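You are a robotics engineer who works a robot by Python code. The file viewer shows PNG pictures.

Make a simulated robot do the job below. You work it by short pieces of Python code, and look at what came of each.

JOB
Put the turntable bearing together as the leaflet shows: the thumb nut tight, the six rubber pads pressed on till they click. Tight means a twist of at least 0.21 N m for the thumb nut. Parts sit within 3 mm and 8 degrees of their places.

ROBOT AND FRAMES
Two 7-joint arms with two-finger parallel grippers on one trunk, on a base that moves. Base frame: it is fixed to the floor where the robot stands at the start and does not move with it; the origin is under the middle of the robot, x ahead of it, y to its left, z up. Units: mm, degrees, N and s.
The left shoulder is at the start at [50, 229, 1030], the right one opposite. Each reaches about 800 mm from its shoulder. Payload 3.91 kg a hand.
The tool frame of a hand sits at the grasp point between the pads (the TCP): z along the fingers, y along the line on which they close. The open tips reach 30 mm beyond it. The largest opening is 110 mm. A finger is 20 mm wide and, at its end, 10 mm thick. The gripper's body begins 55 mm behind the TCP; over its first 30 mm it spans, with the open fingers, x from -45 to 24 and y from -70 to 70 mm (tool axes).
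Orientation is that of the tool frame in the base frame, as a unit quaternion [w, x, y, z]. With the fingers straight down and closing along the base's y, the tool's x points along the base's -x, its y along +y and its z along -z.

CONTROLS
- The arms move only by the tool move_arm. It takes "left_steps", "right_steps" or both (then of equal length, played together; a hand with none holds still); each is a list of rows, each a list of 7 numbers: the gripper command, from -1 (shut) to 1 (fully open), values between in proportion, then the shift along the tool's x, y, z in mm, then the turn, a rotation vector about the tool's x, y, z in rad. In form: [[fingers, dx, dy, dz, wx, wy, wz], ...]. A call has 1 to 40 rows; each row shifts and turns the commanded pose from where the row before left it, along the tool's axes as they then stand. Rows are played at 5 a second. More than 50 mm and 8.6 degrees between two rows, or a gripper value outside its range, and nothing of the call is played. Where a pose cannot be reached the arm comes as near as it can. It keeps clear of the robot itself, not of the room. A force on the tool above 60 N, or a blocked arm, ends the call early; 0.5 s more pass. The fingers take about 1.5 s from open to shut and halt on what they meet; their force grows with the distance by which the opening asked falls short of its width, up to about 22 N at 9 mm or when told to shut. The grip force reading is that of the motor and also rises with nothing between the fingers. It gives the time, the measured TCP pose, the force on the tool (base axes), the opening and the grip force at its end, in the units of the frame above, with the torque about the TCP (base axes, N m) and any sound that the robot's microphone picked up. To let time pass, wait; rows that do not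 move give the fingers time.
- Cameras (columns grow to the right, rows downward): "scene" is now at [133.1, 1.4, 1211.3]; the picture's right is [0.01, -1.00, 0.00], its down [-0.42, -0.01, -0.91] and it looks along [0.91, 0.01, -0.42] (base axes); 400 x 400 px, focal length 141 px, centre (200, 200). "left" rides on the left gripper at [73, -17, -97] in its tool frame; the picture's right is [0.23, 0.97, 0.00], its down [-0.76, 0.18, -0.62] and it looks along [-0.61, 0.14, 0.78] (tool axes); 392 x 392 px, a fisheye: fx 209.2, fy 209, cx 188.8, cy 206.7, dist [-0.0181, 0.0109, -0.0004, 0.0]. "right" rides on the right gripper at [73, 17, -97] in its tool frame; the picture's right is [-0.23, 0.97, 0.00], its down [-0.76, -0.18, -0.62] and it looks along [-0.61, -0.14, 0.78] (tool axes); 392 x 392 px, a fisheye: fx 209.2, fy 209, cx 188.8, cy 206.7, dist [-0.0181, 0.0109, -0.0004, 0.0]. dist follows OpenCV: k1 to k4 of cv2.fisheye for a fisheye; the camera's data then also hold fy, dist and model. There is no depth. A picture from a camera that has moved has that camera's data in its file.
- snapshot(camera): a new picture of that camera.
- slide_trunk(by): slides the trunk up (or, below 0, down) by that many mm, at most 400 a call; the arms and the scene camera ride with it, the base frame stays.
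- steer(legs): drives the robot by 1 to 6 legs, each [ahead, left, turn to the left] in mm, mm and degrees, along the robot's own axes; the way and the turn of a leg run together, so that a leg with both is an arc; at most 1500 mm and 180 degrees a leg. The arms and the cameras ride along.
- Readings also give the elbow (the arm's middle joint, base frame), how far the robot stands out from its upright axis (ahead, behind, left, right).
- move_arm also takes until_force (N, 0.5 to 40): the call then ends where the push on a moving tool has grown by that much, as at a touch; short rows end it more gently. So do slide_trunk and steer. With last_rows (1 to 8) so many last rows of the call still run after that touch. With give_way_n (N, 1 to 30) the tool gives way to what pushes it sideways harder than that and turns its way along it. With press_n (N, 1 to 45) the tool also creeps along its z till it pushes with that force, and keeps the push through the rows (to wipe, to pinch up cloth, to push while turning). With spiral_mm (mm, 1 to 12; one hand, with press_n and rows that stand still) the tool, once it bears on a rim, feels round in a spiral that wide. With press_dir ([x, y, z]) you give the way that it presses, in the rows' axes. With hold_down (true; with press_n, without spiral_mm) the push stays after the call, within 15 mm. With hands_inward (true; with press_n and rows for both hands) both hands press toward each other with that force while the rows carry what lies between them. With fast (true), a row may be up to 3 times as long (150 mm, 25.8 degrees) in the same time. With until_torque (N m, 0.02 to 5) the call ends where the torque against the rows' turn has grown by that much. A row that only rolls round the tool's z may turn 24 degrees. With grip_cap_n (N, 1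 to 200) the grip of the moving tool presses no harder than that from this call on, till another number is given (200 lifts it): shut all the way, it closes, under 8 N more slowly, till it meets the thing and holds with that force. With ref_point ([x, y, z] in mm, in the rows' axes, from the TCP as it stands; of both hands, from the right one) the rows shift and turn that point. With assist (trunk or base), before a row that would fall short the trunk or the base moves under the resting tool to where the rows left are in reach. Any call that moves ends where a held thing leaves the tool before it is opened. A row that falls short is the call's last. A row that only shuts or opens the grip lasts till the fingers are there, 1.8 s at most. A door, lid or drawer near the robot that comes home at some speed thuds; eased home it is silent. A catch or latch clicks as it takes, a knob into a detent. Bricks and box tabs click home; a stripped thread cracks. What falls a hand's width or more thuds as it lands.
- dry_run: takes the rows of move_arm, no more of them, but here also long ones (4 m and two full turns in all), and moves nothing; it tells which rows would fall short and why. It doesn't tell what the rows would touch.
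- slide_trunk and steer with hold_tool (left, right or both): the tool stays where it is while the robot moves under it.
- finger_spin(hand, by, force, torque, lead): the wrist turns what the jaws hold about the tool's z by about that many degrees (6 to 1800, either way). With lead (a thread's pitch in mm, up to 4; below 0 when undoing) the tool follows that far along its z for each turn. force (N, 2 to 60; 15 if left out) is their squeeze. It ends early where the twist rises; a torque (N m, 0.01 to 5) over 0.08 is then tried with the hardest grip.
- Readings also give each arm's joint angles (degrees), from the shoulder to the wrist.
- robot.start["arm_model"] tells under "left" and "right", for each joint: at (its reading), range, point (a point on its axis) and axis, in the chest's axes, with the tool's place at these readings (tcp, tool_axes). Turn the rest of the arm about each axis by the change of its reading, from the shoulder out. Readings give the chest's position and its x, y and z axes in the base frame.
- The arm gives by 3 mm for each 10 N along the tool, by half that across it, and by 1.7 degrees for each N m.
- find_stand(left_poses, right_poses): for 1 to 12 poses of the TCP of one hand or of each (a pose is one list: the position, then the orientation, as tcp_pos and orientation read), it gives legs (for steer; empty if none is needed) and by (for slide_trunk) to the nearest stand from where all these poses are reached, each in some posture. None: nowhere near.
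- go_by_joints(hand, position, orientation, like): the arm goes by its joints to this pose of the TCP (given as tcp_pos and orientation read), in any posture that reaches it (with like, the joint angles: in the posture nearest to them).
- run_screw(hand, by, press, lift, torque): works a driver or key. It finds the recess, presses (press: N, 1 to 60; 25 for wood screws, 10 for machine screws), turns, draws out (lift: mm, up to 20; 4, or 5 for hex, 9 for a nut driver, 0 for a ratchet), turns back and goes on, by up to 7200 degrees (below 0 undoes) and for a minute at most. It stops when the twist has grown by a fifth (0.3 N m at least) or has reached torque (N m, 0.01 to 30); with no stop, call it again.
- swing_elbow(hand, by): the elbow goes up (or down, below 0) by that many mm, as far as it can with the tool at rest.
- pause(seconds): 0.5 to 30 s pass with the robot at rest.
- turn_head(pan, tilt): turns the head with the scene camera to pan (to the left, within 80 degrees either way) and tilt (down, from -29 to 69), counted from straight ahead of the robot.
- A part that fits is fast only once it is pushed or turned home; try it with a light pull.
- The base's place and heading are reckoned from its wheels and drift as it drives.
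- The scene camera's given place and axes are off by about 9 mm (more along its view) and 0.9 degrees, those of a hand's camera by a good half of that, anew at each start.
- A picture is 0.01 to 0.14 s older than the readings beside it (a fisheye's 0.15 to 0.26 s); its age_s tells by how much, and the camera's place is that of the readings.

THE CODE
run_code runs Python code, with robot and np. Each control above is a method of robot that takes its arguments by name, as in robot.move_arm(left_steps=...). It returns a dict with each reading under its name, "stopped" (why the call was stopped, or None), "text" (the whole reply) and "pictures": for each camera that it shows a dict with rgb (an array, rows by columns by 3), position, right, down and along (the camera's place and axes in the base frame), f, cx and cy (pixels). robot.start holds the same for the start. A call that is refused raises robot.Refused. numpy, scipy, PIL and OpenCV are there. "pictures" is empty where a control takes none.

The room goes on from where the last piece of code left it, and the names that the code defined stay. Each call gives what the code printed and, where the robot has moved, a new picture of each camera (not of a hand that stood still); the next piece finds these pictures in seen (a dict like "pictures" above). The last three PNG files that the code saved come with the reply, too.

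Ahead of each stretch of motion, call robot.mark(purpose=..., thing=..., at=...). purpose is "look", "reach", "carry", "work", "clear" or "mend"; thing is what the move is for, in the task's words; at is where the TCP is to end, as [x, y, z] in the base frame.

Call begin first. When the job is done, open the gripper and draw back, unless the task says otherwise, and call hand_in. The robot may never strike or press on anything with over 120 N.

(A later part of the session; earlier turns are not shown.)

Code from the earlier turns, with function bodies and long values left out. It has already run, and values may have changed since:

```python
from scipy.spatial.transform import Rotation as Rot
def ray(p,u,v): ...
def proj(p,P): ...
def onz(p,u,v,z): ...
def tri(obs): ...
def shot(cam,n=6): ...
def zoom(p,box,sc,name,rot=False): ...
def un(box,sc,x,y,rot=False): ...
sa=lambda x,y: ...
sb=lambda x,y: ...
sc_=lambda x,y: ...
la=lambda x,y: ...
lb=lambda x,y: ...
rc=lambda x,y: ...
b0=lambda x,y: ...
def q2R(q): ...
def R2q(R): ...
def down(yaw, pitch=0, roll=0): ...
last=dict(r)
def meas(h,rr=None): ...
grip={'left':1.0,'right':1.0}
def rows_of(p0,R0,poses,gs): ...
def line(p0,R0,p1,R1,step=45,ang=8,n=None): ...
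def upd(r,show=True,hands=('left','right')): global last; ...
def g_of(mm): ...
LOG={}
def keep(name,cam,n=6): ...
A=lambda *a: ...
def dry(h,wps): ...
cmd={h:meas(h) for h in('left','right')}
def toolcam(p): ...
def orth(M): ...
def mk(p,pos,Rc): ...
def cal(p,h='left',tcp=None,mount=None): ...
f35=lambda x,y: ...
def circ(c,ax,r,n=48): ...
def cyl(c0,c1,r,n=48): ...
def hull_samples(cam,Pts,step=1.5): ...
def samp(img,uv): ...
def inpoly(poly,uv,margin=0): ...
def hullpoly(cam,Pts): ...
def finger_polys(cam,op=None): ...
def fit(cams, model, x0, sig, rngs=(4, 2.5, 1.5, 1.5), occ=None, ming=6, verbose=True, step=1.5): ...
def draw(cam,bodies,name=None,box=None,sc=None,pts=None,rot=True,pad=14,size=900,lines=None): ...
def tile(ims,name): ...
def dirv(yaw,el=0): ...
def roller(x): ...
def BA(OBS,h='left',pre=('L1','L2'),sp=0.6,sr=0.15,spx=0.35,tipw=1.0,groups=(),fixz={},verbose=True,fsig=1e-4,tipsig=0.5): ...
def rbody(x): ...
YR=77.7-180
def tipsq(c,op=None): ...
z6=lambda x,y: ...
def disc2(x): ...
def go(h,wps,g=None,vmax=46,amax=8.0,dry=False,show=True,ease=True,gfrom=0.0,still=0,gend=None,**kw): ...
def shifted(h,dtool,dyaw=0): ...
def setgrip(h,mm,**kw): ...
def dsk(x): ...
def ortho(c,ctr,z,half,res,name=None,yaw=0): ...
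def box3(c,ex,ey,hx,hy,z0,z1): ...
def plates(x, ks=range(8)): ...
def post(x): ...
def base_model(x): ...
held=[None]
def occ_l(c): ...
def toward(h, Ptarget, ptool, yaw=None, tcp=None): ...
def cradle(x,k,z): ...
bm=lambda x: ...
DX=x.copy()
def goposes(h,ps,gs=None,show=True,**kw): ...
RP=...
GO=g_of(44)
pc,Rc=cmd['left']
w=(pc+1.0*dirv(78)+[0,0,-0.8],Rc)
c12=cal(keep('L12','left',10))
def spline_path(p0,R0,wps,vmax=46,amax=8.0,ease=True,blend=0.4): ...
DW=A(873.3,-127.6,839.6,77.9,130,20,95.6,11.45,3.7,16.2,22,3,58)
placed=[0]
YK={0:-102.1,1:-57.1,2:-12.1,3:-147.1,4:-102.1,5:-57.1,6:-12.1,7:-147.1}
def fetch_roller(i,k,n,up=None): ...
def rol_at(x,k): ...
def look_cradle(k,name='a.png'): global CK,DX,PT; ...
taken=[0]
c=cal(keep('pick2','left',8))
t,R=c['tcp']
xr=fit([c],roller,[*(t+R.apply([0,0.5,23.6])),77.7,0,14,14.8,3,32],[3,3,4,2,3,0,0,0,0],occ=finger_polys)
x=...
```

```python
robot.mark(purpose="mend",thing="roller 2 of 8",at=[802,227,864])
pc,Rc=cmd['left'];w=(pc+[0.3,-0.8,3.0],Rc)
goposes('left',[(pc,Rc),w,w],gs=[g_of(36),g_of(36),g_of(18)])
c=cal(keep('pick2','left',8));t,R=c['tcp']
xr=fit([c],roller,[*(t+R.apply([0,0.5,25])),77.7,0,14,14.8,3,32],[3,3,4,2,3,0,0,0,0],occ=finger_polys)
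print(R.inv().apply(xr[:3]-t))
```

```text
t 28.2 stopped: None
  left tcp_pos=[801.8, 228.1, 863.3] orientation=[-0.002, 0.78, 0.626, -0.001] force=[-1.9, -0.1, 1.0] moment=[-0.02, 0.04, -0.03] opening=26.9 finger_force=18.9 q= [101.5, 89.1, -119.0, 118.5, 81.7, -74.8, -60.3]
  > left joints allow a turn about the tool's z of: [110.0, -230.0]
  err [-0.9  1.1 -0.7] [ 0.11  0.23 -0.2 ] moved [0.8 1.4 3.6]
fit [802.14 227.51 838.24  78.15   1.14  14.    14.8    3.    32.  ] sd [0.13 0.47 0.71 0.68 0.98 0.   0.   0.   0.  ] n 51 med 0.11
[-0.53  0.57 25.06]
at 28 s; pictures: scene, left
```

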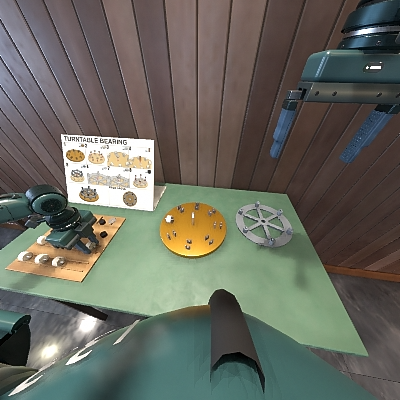

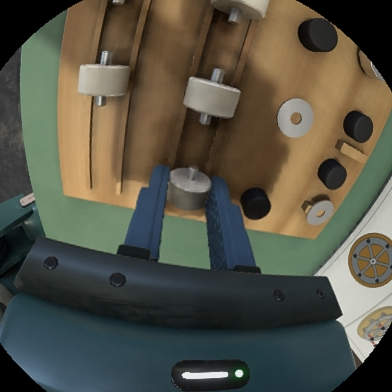

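```python
def pick_roller(i,n,up=None):
    P=RP[i];Rg=down(YR);tg=A(P[0]-0.5,P[1],864)
    robot.mark(purpose="reach",thing="roller %d of 8"%n,at=list(tg))
    w=[] if up is None else [(A(*cmd['left'][0][:2],up),cmd['left'][1],35)]
    go('left',w+[(A(tg[0],tg[1],925 if up is None else max(925,up)),Rg),(tg,Rg,22)],g=GO,gend=g_of(18))
    if last['stopped'] or not 24.5<last['left_opening']<27.8: raise RuntimeError('grip')
def carry_roller(i,k,n):
    taken.append(i);c=cal(keep('pick%d'%i,'left',4))
    for j in RP:
        if j in taken: continue
        uv=proj(c,RP[j])
        if uv.min()<15 or np.hypot(*(uv-[189,207]))>200: continue
        x=fit([c],rbody,[*RP[j][:2],838,77.7,0,14,14.8,3,32],[4,4,0,3,0,0,0,0,0],occ=finger_polys,verbose=False);print('  see',j,x[:4],x[:2]-RP[j][:2])
    tg,Rg=cmd['left']
    Q=cradle(DW,k,0);Rp=down(YK[k]);zc=950 if k in(4,5,6) else 930
    robot.mark(purpose="carry",thing="roller %d of 8 to its cradle"%n,at=[Q[0],Q[1],880])
    go('left',[(A(tg[0],tg[1],zc-5),Rg,35),(A(Q[0],Q[1],zc+5),Rp),(A(Q[0],Q[1],905),Rp,20)],still=1)
    return look_cradle(k)
xr=carry_roller(2,1,2)
```

```text
see 1 [754.2  300.72 838.    75.28] [-1.8   0.62]
  see 3 [813.74 287.98 838.    78.38] [-1.56  0.98]
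t 30.8 stopped: None
  left tcp_pos=[821.6, -48.8, 902.9] orientation=[0.0, 0.478, 0.878, -0.002] force=[0.5, -0.2, -0.8] moment=[-0.04, 0.01, -0.01] opening=26.9 finger_force=20.0 q= [102.4, 38.8, -113.4, 113.1, 93.1, -71.9, 26.3]
  > left joints allow a turn about the tool's z of: [190.0, -150.0]
  err [ 0.23 -1.47 -2.1 ] [-0.2   0.11 -0.03] moved [  19.8 -276.9   39.6]
held at [-0.68  0.72 25.36] yaw 0.1 el 1.2
disc [ 873.23 -127.21  836.68   77.78]
roller rel. cradle [-2.45  0.32 40.86] yaw 0.2
at 31 s; pictures: scene, left, a.png
```

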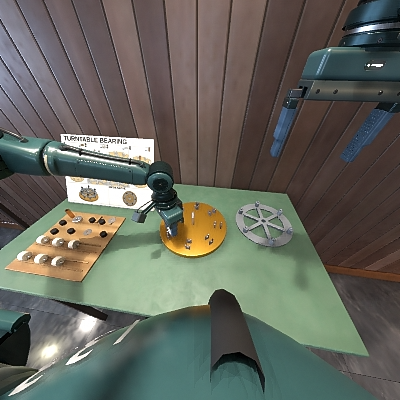

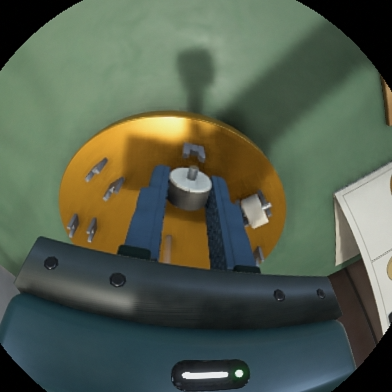

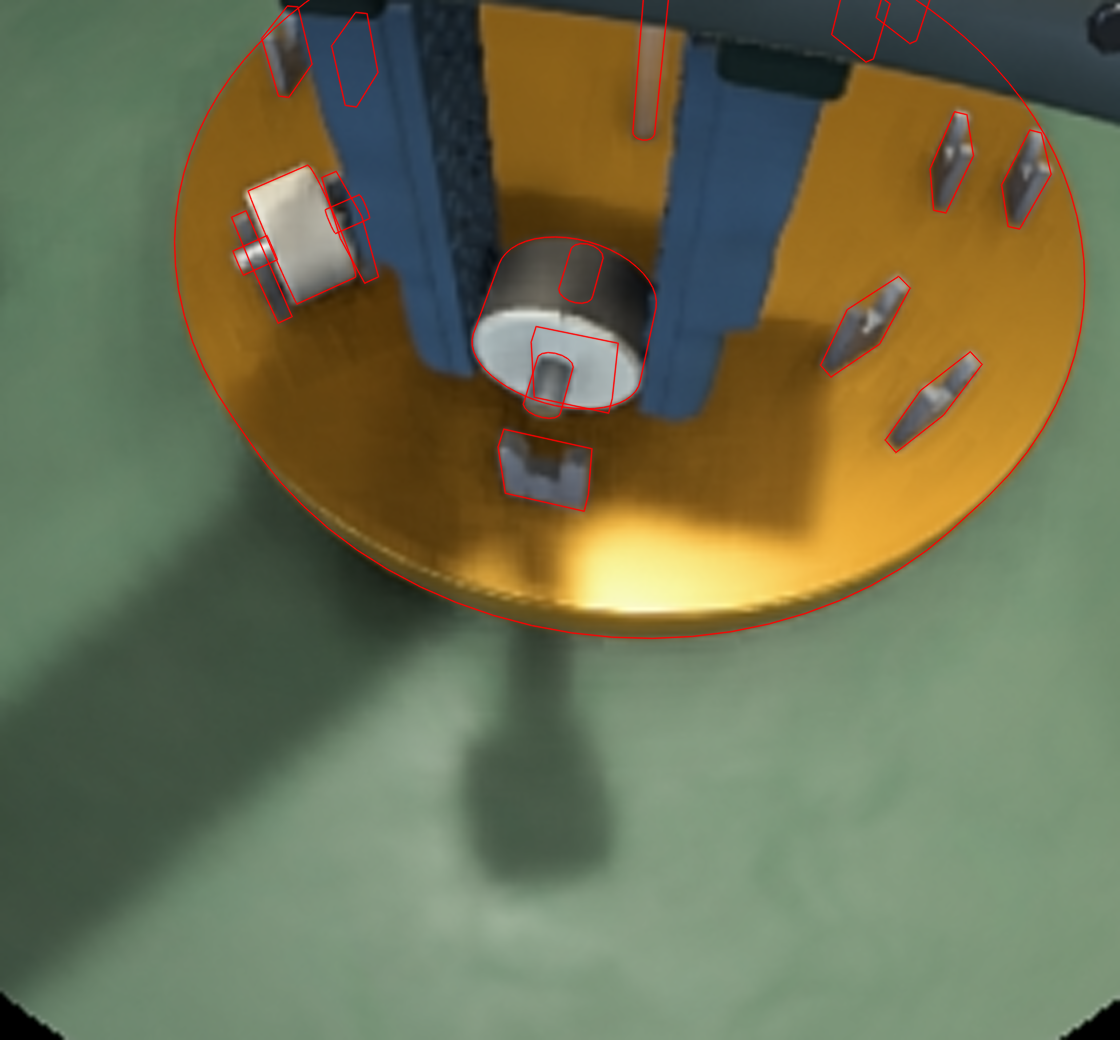

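```python
def seat(k,xr,check=True):
    pc,Rc=cmd['left'];d=cradle(DX,k,16.2)-xr[:3];dy=-((xr[3]-DX[3]-45*k+90)%180-90)
    Rn=Rot.from_euler('z',dy if abs(dy)>0.8 else 0,degrees=True)*Rc
    ps=[(pc+[d[0]*f,d[1]*f,d[2]*g],Rn) for f,g in((.8,.12),(1,.3),(1,.5),(1,.7),(1,.85),(1,.95),(1,1))]
    r=goposes('left',ps,until_force=5)
    c=cal(keep('seat%d'%k,'left',6));t,R=c['tcp']
    oc=lambda c:occ_l(c)+[hullpoly(c,rbody(rol_at(DW,j))[0][0]) for j in placed]
    x=fit([c],bm,DX,[5,5,5,2]+[0]*9,rngs=(4,3,2,1.5,1.5),occ=oc,verbose=False)
    rel=Rot.from_euler('z',-x[3]-45*k,degrees=True).apply(t+R.apply(PT)-cradle(x,k,0));print('disc',x[:4],'seated rel.',rel)
    zoom(c,(150,135,230,220),8,'b.png',True)
    if r['stopped'] or abs(rel[0])>2.2 or abs(rel[1])>1.6 or rel[2]>18.6: raise RuntimeError('seat')
    placed.append(k)
def let_go(n):
    robot.mark(purpose="clear",thing="roller %d of 8"%n,at=list(cmd['left'][0]))
    g=GO;r=robot.move_arm(left_steps=[[g,0,0,0,0,0,0]]);grip['left']=g;upd(r,False)
seat(1,xr)
```

```text
t 32.1 stopped: stopped in row 4 (left hand): the force on the tool changed by as much as was asked; the commanded pose now lies on the row's line, as far along as the tool got
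  left tcp_pos=[821.7, -45.5, 897.5] orientation=[0.001, 0.478, 0.878, -0.002] force=[0.2, -0.1, 1.6] moment=[-0.01, 0.02, 0.0] opening=26.9 finger_force=19.6 q= [101.7, 39.4, -113.8, 113.4, 92.1, -71.4, 26.3]
  > left joints allow a turn about the tool's z of: [190.0, -140.0]
  > stopped in row 4 (left hand): the force on the tool changed by as much as was asked; the commanded pose now lies on the row's line, as far along as the tool got
  err [ 1.38 -0.4  17.16] [-0.26  0.01 -0.03] moved [ 0.1  3.3 -5.4]
disc [ 874.2  -127.41  838.81   77.75] seated rel. [ 0.92 -0.82 33.33]
Traceback (most recent call last):
  File "code40", line 17, in <module>
    seat(1,xr)
    ~~~~^^^^^^
  File "code40", line 12, in seat
    if r['stopped'] or abs(rel[0])>2.2 or abs(rel[1])>1.6 or rel[2]>18.6: raise RuntimeError('seat')
                                                                          ^^^^^^^^^^^^^^^^^^^^^^^^^^
RuntimeError: seat
at 32 s; pictures: scene, left, b.png
```

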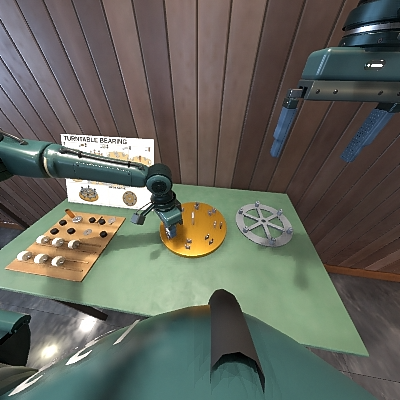

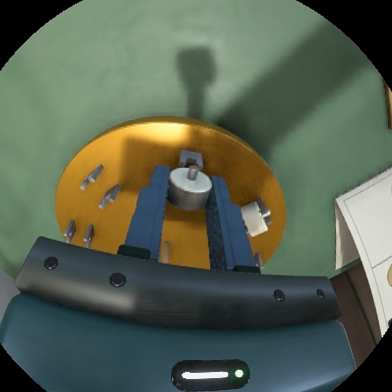

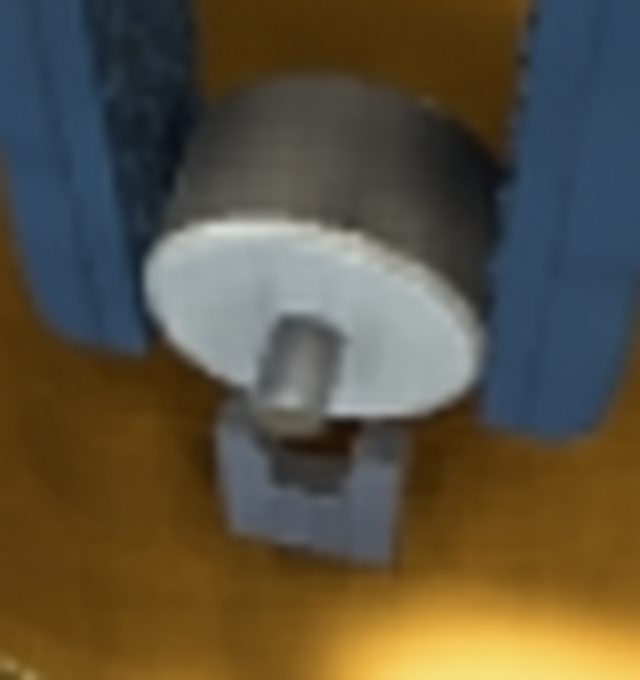

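```python
c=cal(keep('seat1','left',12));t,R=c['tcp']
xr=fit([c],roller,[*(t+R.apply(PT)),122.9,0,14,14.8,3,32],[3,1,3,2,3,0,0,0,0],occ=finger_polys);print(R.inv().apply(xr[:3]-t),PT)
oc=lambda c:occ_l(c)+[hullpoly(c,rbody(rol_at(DW,j))[0][0]) for j in placed]
x=fit([c],bm,DW,[5,5,5,2,0,1,2,1,1,1,2,0,0],rngs=(3,2,1.5,1.5),occ=oc)
x=fit([c],bm,DW,[5,5,5,2]+[0]*9,rngs=(3,2,1.5,1.5),occ=oc)
draw(c,base_model(x)+roller(xr),'a.png',box=(155,140,225,215),sc=14)
draw(c,base_model(x)+roller(rol_at(x,0)),'b.png',box=(230,190,285,245),sc=16)
draw(c,base_model(x),'c.png',box=(60,155,130,255),sc=10)
```

```text
fit [822.83 -46.08 871.68 123.36   1.89  14.    14.8    3.    32.  ] sd [0.24 0.25 0.51 0.65 0.7  0.   0.   0.   0.  ] n 54 med 0.13
[-1.01  0.7  25.83] [-0.68  0.72 25.36]
fit [ 874.34 -127.63  838.86   77.73  130.     21.53   95.69   11.56    3.83   15.88   21.88    3.     58.  ] sd [0.07 0.08 0.11 0.04 0.   0.51 0.08 0.04 0.09 0.14 0.22 0.   0.  ] n 519 med 0.21
fit [ 874.2  -127.41  838.81   77.75  130.     20.     95.6    11.45    3.7    16.2    22.      3.     58.  ] sd [0.03 0.04 0.1  0.04 0.   0.   0.   0.   0.   0.   0.   0.   0.  ] n 515 med 0.22
at 32 s; pictures: a.png, b.png, c.png
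```

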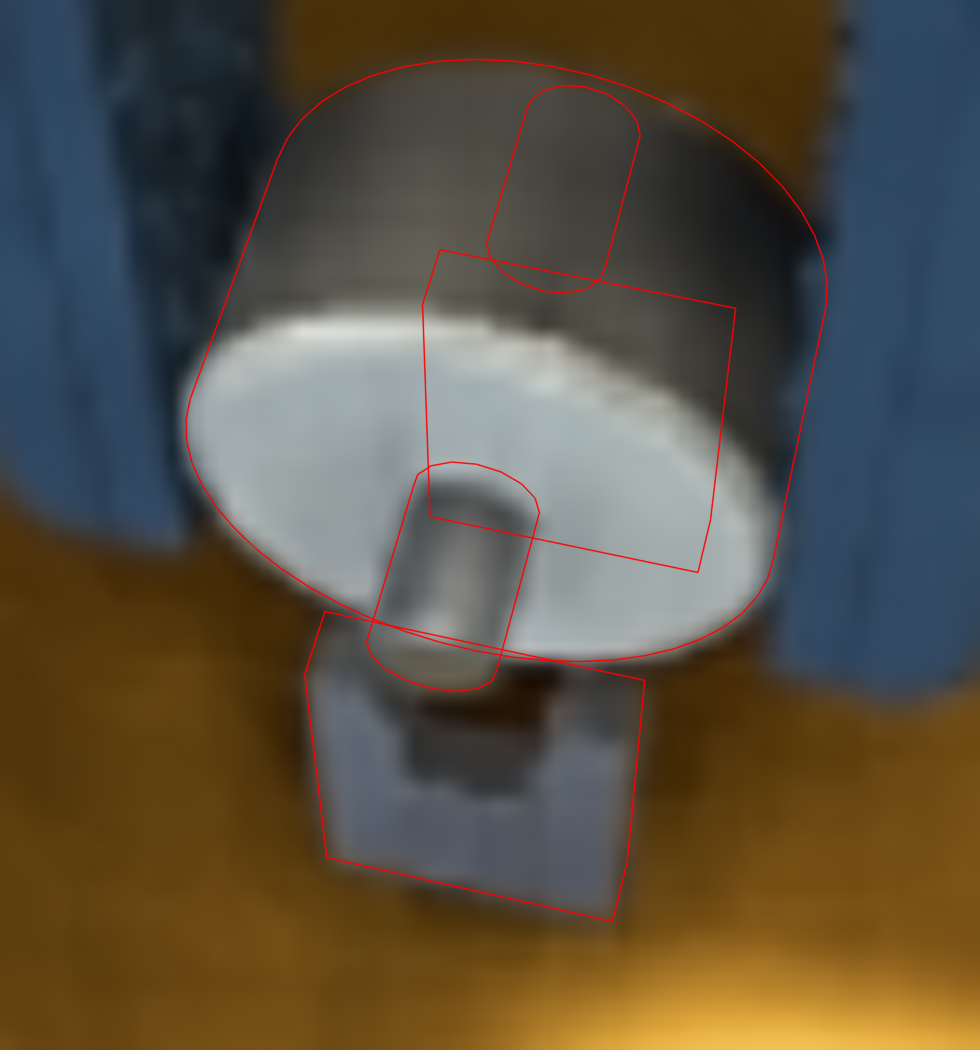

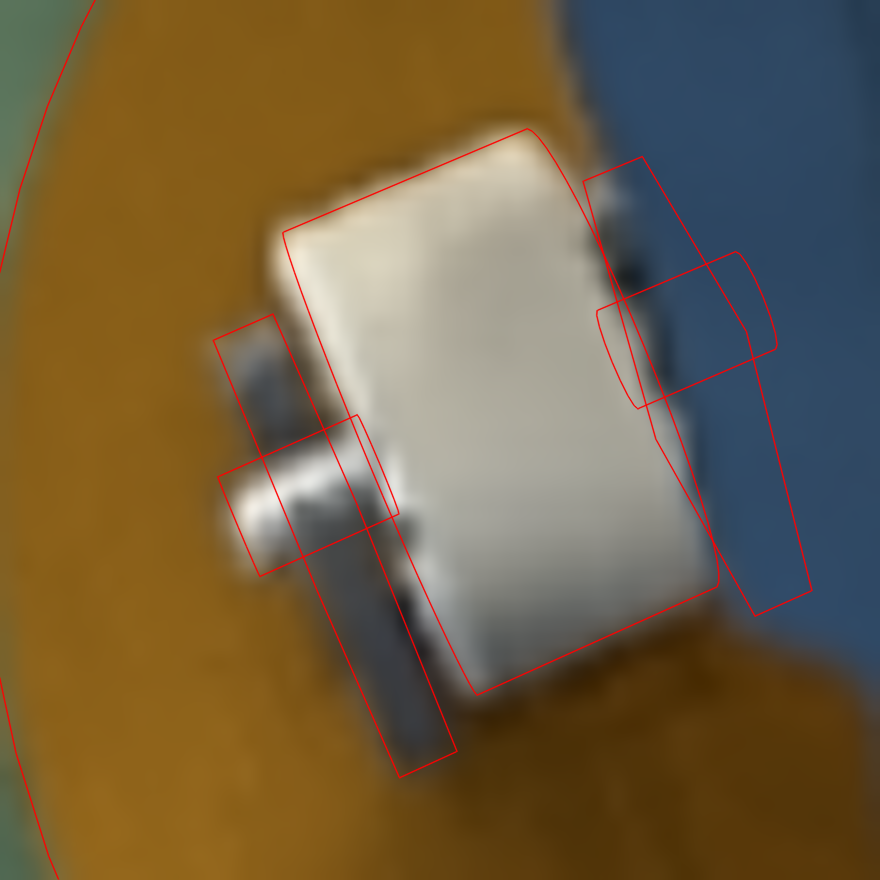

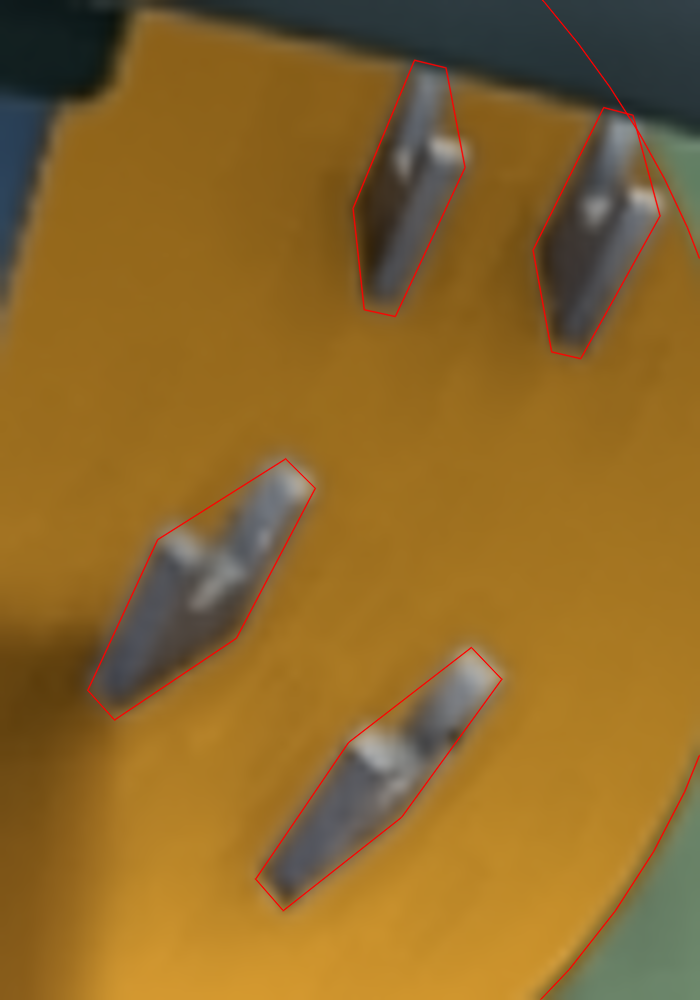

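```python
def seat(k,xr,lift=0.0,bias=-0.35):
    pc,Rc=cmd['left'];d=cradle(DX,k,16.2)+bias*dirv(DX[3]+45*k)*(1 if k in(0,1,2,7) else -1)-xr[:3];dy=-((xr[3]-DX[3]-45*k+90)%180-90)
    Rn=Rot.from_euler('z',dy if abs(dy)>0.8 else 0,degrees=True)*Rc
    ps=[(pc+[d[0]*f,d[1]*f,d[2]*g+(lift if g<.1 else 0)],Rn) for f,g in((1,.05),(1,.2),(1,.4),(1,.62),(1,.82),(1,.94),(1,1))]
    r=goposes('left',ps,until_force=5)
    c=cal(keep('seat%d'%k,'left',6));t,R=c['tcp']
    oc=lambda c:occ_l(c)+[hullpoly(c,rbody(rol_at(DW,j))[0][0]) for j in placed]
    x=fit([c],bm,DX,[5,5,5,2]+[0]*9,rngs=(4,3,2,1.5,1.5),occ=oc,verbose=False)
    rel=Rot.from_euler('z',-x[3]-45*k,degrees=True).apply(t+R.apply(PT)-cradle(x,k,0));print('disc',x[:4],'seated rel.',rel)
    zoom(c,(150,135,230,220),8,'b.png',True)
    if abs(rel[0])>2.2 or abs(rel[1])>1.6 or rel[2]>18.3: raise RuntimeError('seat')
    placed.append(k)
DX=x;xr[:3]=t+R.apply(PT);xr[3]=122.9
robot.mark(purpose="carry",thing="roller 2 of 8 to its cradle",at=[821.5,-47,880])
seat(1,xr,lift=1.5)
```

```text
t 33.8 stopped: None
  left tcp_pos=[822.0, -46.7, 879.4] orientation=[0.0, 0.477, 0.879, 0.001] force=[2.8, 1.7, 0.4] moment=[0.08, -0.06, -0.06] opening=26.9 finger_force=20.0 q= [99.5, 38.5, -114.6, 112.6, 89.8, -70.0, 27.0]
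  > left joints allow a turn about the tool's z of: [200.0, -140.0]
  err [ 0.3   0.31 -0.97] [ 0.36 -0.06  0.16] moved [  0.3  -1.2 -18.1]
disc [ 874.98 -126.86  837.38   78.02] seated rel. [-0.17 -0.03 16.66]
at 34 s; pictures: scene, left, b.png
```

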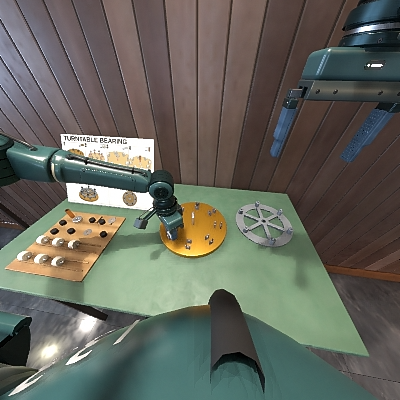

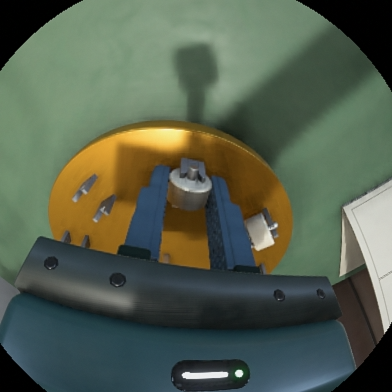

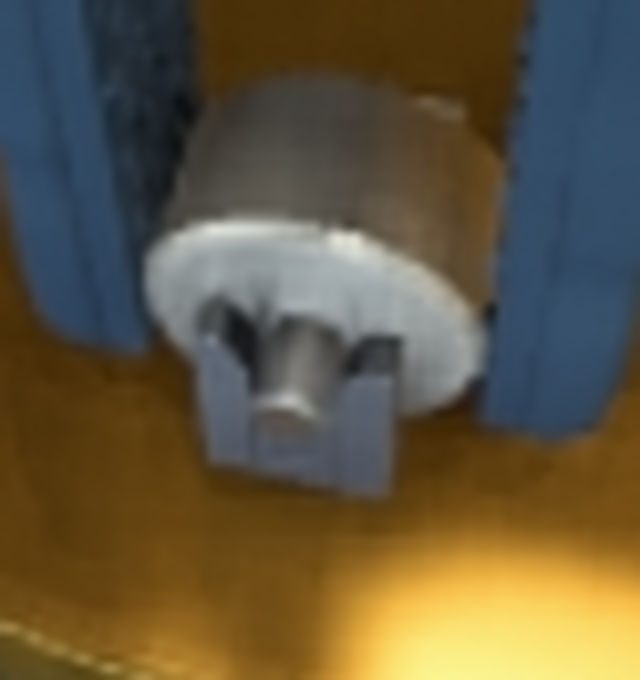

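```python
RP[1]=A(755.3,300.2,838);RP[3]=A(814.6,287.2,838)
def carry_roller(i,k,n):
    taken.append(i);c=cal(keep('pick%d'%i,'left',4))
    for j in RP:
        if j in taken: continue
        uv=proj(c,RP[j])
        if uv.min()<15 or np.hypot(*(uv-[189,207]))>200: continue
        x=fit([c],rbody,[*RP[j][:2],838,77.7,0,14,14.8,3,32],[4,4,0,3,0,0,0,0,0],occ=finger_polys,verbose=False);print('  see',j,x[:4],x[:2]-RP[j][:2])
    tg,Rg=cmd['left']
    Q=cradle(DW,k,0);Rp=down(YK[k]);zc=950 if k in(4,5,6) else 930
    robot.mark(purpose="carry",thing="roller %d of 8 to its cradle"%n,at=[Q[0],Q[1],880])
    go('left',[(A(tg[0],tg[1],zc-5),Rg,35),(A(Q[0],Q[1],zc+5),Rp),(A(Q[0],Q[1],904),Rp,20)],still=2)
    return look_cradle(k)
let_go(2);pick_roller(1,3,up=925);xr=carry_roller(1,2,3)
```

```text
t 38.1 stopped: None
  left tcp_pos=[753.9, 299.7, 864.7] orientation=[-0.003, 0.777, 0.629, 0.0] force=[0.5, -0.2, 0.2] moment=[-0.03, -0.05, -0.04] opening=26.6 finger_force=20.2 q= [111.0, 108.0, -123.5, 120.4, 77.3, -82.0, -75.2]
  > left joints allow a turn about the tool's z of: [90.0, -250.0]
  err [-0.9 -0.5  0.7] [0.27 0.22 0.28] moved [-66.6 348.1 -16.6]
  see 3 [814.12 285.22 838.    79.31] [-0.48 -1.98]
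  see 4 [827.03 344.56 838.    79.08] [-0.97 -1.84]
  see 5 [767.72 357.71 838.    78.03] [-1.08 -1.29]
t 42.0 stopped: None
  left tcp_pos=[779.7, -107.5, 904.1] orientation=[0.0, 0.104, 0.995, 0.002] force=[-0.6, -0.5, -0.3] moment=[-0.02, -0.01, 0.02] opening=26.6 finger_force=20.1 q= [102.2, 27.5, -112.3, 114.5, 93.3, -70.9, 84.0]
  > left joints allow a turn about the tool's z of: [250.0, -90.0]
  err [-0.12  0.06  0.1 ] [ 0.23 -0.02  0.17] moved [  25.8 -407.2   39.4]
held at [-2.11  0.63 27.05] yaw 0.7 el -0.0
disc [ 875.3  -125.57  837.96   77.66]
roller rel. cradle [-0.44  2.03 39.09] yaw 1.2
at 42 s; pictures: scene, left, a.png
```

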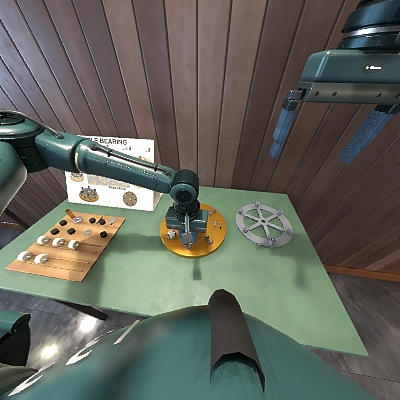

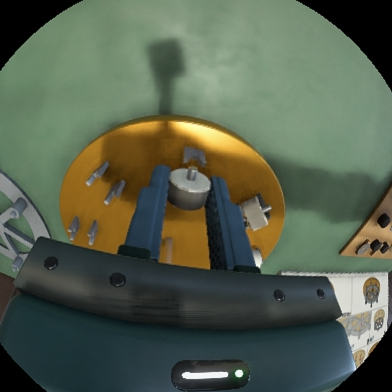

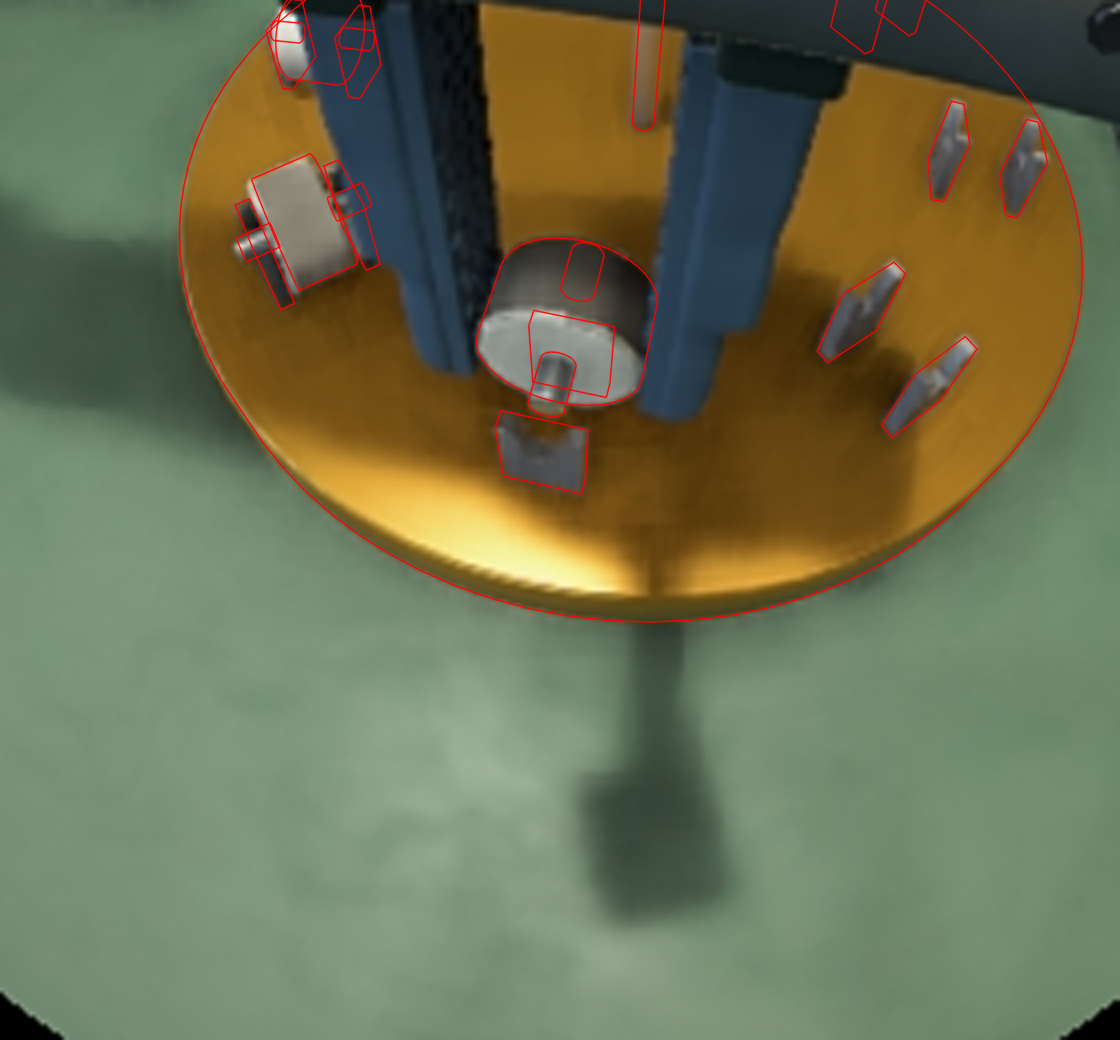

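```python
def held_roller(c,z0=25.3,zs=3,verbose=False):
    t,R=c['tcp'];ytool=np.degrees(np.arctan2(*R.apply([1,0,0])[1::-1]))
    def mod(x):
        b=roller(x);d=dirv(x[3],x[4]);return [b[0],b[1],(circ(x[:3]+d*x[6]/2,d,x[9]),[b[1][0]])]
    x=fit([c],mod,[*(t+R.apply([0,0.6,z0])),ytool,0,14,14.8,3,32,13.8],[3,1,zs,1,2,0,0,0,0,0],occ=finger_polys,verbose=verbose,step=1.0,rngs=(3,2,1.5,1.2))
    return x,R.inv().apply(x[:3]-t),mod(x)
for k_ in('L8','L9','L10','pick2','cr1','pick1','cr2'):
    c=cal(LOG[k_]);x_,pt,b=held_roller(c);print(k_,pt,x_[4].round(1))
draw(c,b,'a.png',box=(155,140,225,215),sc=13)
```

```text
L8 [-1.14  0.53 25.54] 3.1
L9 [-0.58  0.64 24.96] 2.7
L10 [-0.5   0.63 24.8 ] 2.3
pick2 [-0.53  0.45 25.03] 1.9
cr1 [-0.69  0.62 25.37] 2.1
pick1 [-2.29  0.46 27.44] 2.2
cr2 [-2.37  0.68 27.45] 1.4
at 42 s; pictures: a.png
```

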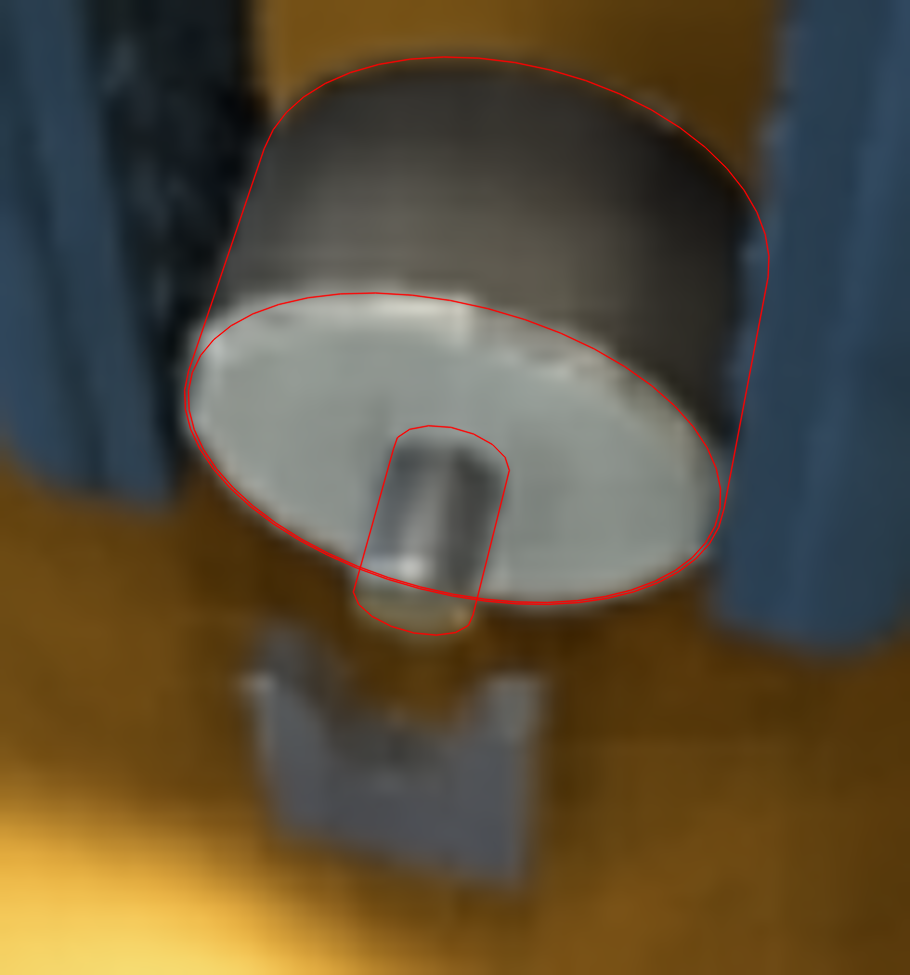

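```python
xr[3]=xr[3]-0.7
seat(2,xr,bias=-0.5)
```

```text
t 43.7 stopped: None
  left tcp_pos=[780.2, -105.7, 881.4] orientation=[0.0, 0.104, 0.995, 0.002] force=[-0.1, 1.5, 0.1] moment=[-0.01, 0.05, -0.02] opening=26.6 finger_force=19.6 q= [99.6, 27.2, -113.9, 113.8, 90.1, -69.1, 84.5]
  > left joints allow a turn about the tool's z of: [250.0, -80.0]
  err [-0.12 -0.11  0.29] [ 0.23 -0.02  0.17] moved [  0.5   1.8 -22.7]
disc [ 874.99 -125.53  837.29   77.7 ] seated rel. [-0.85  0.07 17.06]
at 44 s; pictures: scene, left, b.png
```

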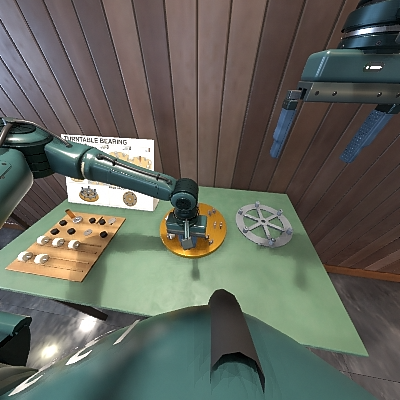

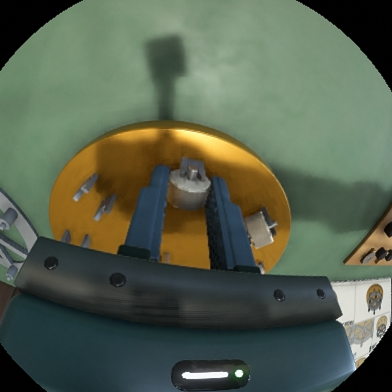

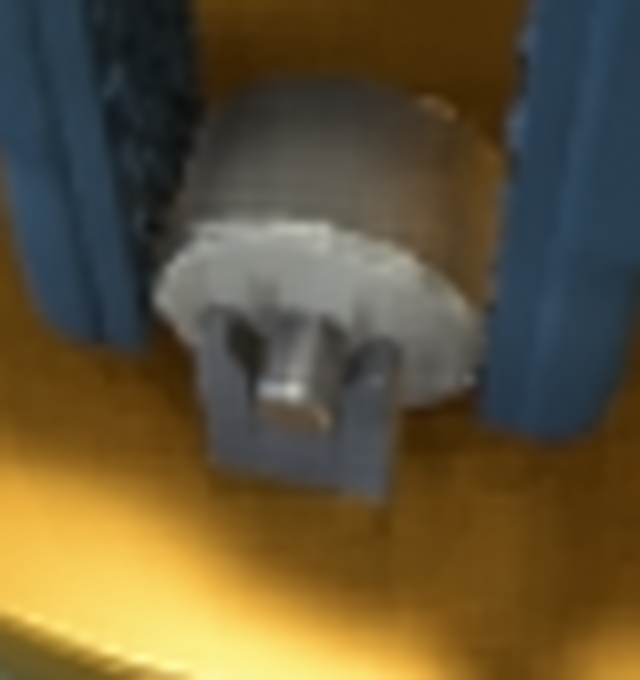

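```python
DW[:4]=[874.6,-126.2,838.3,77.75]
RP[3]=A(814.6,286.7,838);RP[4]=A(827.6,345.9,838);RP[5]=A(768.4,358.7,838)
def pick_roller(i,n,up=None,z=863.2):
    P=RP[i];Rg=down(YR);tg=A(P[0]-0.5,P[1]-0.7,z)
    robot.mark(purpose="reach",thing="roller %d of 8"%n,at=list(tg))
    w=[] if up is None else [(A(*cmd['left'][0][:2],up),cmd['left'][1],35)]
    go('left',w+[(A(tg[0],tg[1],925 if up is None else max(925,up)),Rg),(tg,Rg,22)],g=GO,gend=g_of(18))
    if last['stopped'] or not 24.5<last['left_opening']<27.8: raise RuntimeError('grip')
def look_cradle(k,name='a.png'):
    global DX,PT,CK
    c=cal(keep('cr%d'%k,'left',8));t,R=c['tcp'];ytool=np.degrees(np.arctan2(*R.apply([1,0,0])[1::-1]))
    xr,PT,_=held_roller(c);xr=xr[:9];print('held at',PT,'yaw',round(xr[3]-ytool,1),'el',round(xr[4],1));xr[3]=ytool
    held[0]=[R.inv().apply(b[0]-t) for b in roller(xr)]
    oc=lambda c:occ_l(c)+[hullpoly(c,rbody(rol_at(DW,j))[0][0]) for j in placed]
    DX=fit([c],bm,DW,[5,5,5,2]+[0]*9,rngs=(4,3,2,1.5,1.5),occ=oc,verbose=False);print('disc',DX[:4])
    print('roller rel. cradle',Rot.from_euler('z',-DX[3]-45*k,degrees=True).apply(xr[:3]-cradle(DX,k,0)),'yaw',round((xr[3]-DX[3]-45*k+90)%180-90,1))
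    draw(c,base_model(DX)+roller(xr)+sum([roller(rol_at(DX,j)) for j in placed],[]),name,box=(20,0,370,270),sc=3)
    CK=c;return xr
let_go(3);pick_roller(3,4,up=925);xr=carry_roller(3,3,4)
```

```text
t 48.8 stopped: None
  left tcp_pos=[813.4, 286.0, 863.6] orientation=[0.002, 0.777, 0.629, 0.002] force=[0.0, 0.4, -0.3] moment=[0.04, 0.03, -0.02] opening=26.6 finger_force=19.9 q= [104.0, 94.4, -118.7, 111.4, 83.4, -76.5, -72.4]
  > left joints allow a turn about the tool's z of: [100.0, -240.0]
  err [-0.7  0.   0.4] [-0.03 -0.32  0.28] moved [ 33.2 391.8 -17.8]
  see 4 [827.35 345.99 838.    78.7 ] [-0.25  0.09]
  see 5 [768.33 358.57 838.    76.81] [-0.07 -0.13]
t 52.3 stopped: None
  left tcp_pos=[794.0, -178.2, 904.2] orientation=[-0.001, 0.959, 0.284, 0.0] force=[0.9, 0.6, -0.8] moment=[-0.02, -0.01, 0.02] opening=26.6 finger_force=19.9 q= [98.9, 15.5, -108.1, 100.8, 95.8, -73.3, -52.3]
  > left joints allow a turn about the tool's z of: [120.0, -250.0]
  err [-0.2  -0.28  0.2 ] [0.11 0.03 0.09] moved [ -19.4 -464.2   40.6]
held at [-0.11  0.63 27.41] yaw 0.5 el 2.5
disc [ 873.15 -125.97  838.2    77.86]
roller rel. cradle [-0.68  1.5  38.59] yaw 0.1
at 52 s; pictures: scene, left, a.png
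```

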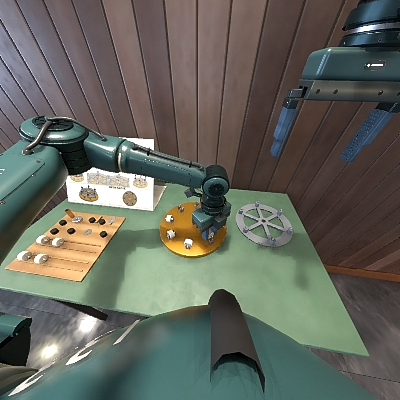

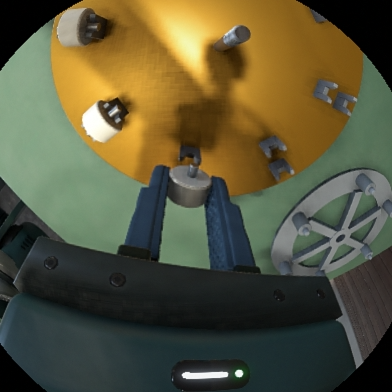

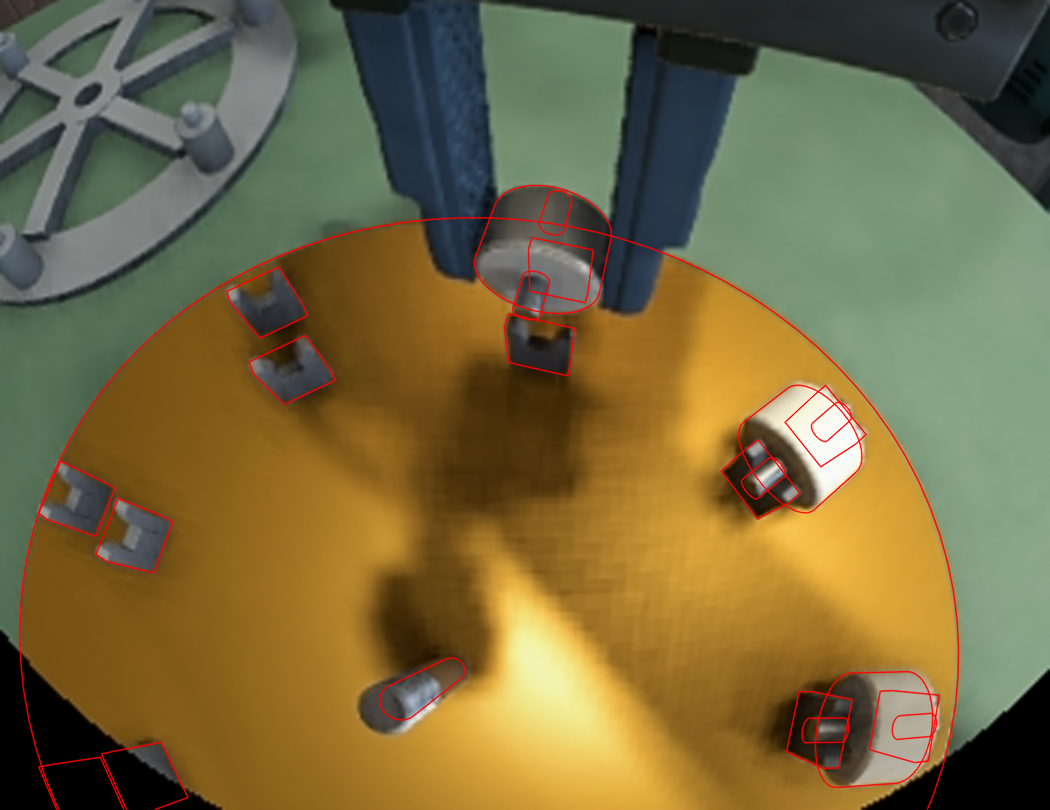

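```python
xp=DX.copy();xp[11]=3.2;xp[12]=67
xp=fit([CK],post,xp,[0]*11+[0.5,4],rngs=(3,2,1.5))
draw(CK,post(xp),'c.png',size=600)
seat(3,xr,bias=-0.5)
```

```text
fit [ 873.15 -125.97  838.2    77.86  130.     20.     95.6    11.45    3.7    16.2    22.      4.04   66.05] sd [0.   0.   0.   0.   0.   0.   0.   0.   0.   0.   0.   0.04 0.26] n 66 med 0.15
t 54.1 stopped: None
  left tcp_pos=[792.6, -177.5, 879.6] orientation=[-0.002, 0.959, 0.284, 0.0] force=[0.1, 0.2, -0.6] moment=[0.0, 0.01, 0.03] opening=26.6 finger_force=20.1 q= [96.4, 15.0, -109.5, 100.5, 93.2, -71.5, -51.5]
  > left joints allow a turn about the tool's z of: [120.0, -220.0]
  err [ 0.21 -0.2  -2.01] [0.22 0.06 0.09] moved [ -1.4   0.7 -24.6]
disc [ 873.26 -125.98  835.69   77.86] seated rel. [ 0.19  0.04 16.5 ]
at 54 s; pictures: scene, left, c.png, b.png
```

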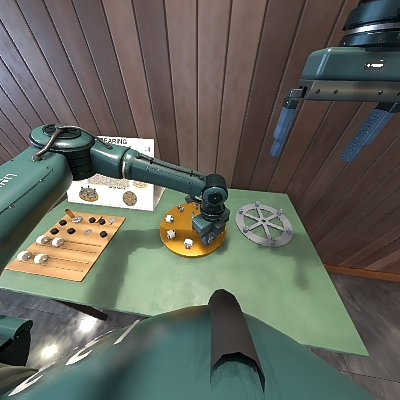

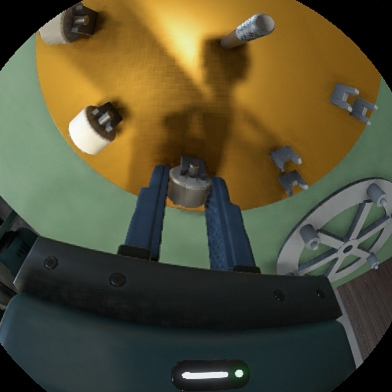

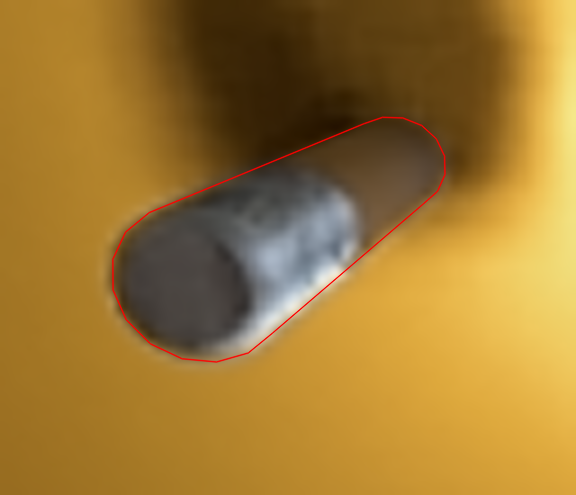

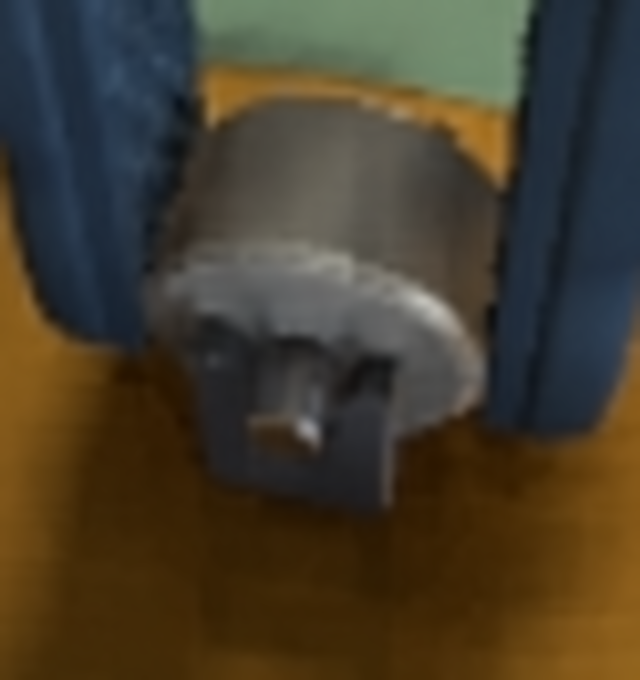

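```python
DW[:4]=[874.0,-126.1,838.0,77.8];DW[11]=4;DW[12]=66
def carry_roller(i,k,n):
    taken.append(i);c=cal(keep('pick%d'%i,'left',4))
    for j in RP:
        if j in taken: continue
        uv=proj(c,RP[j])
        if uv.min()<15 or np.hypot(*(uv-[189,207]))>200: continue
        x=fit([c],rbody,[*RP[j][:2],838,77.7,0,14,14.8,3,32],[4,4,0,3,0,0,0,0,0],occ=finger_polys,verbose=False);print('  see',j,x[:4],x[:2]-RP[j][:2])
        RP[j][:2]=(RP[j][:2]+x[:2])/2
    tg,Rg=cmd['left']
    Q=cradle(DW,k,0);Rp=down(YK[k]);zc=962 if k in(4,5) else 930
    robot.mark(purpose="carry",thing="roller %d of 8 to its cradle"%n,at=[Q[0],Q[1],880])
    go('left',[(A(tg[0],tg[1],zc-5),Rg,35),(A(Q[0],Q[1],zc+5),Rp),(A(Q[0],Q[1],903),Rp,20)],still=2)
    return look_cradle(k)
let_go(4);pick_roller(5,5,up=930,z=861.8);xr=carry_roller(5,4,5)
```

```text
t 59.4 stopped: None
  left tcp_pos=[767.7, 357.7, 863.5] orientation=[0.001, 0.778, 0.628, 0.002] force=[1.6, -0.7, 0.3] moment=[-0.01, -0.05, 0.01] opening=26.6 finger_force=19.3 q= [112.6, 109.8, -122.0, 110.1, 79.1, -82.6, -87.5]
  > left joints allow a turn about the tool's z of: [80.0, -260.0]
  err [-0.2 -0.3  1.7] [ 0.05 -0.25  0.12] moved [-24.9 535.3 -16. ]
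  see 4 [828.62 344.07 838.    78.66] [ 1.02 -1.83]
  see 6 [781.9  416.6  838.    78.56] [ 0.9 -1.4]
  see 7 [841.44 403.59 838.    79.13] [ 0.94 -1.91]
t 63.9 stopped: None
  left tcp_pos=[853.7, -220.1, 902.8] orientation=[0.0, 0.778, 0.628, 0.002] force=[-0.4, -0.4, -0.2] moment=[-0.03, 0.01, -0.04] opening=26.6 finger_force=19.5 q= [96.4, 7.2, -107.4, 80.5, 99.1, -74.9, -19.5]
  > left joints allow a turn about the tool's z of: [150.0, -210.0]
  err [-0.1  -0.56 -0.2 ] [ 0.14 -0.18 -0.08] moved [  86.  -577.8   39.3]
held at [-1.05  0.65 26.2 ] yaw 0.5 el 2.2
disc [ 872.84 -125.77  837.42   77.88]
roller rel. cradle [ 1.61  1.8  39.17] yaw -0.1
at 64 s; pictures: scene, left, a.png
```

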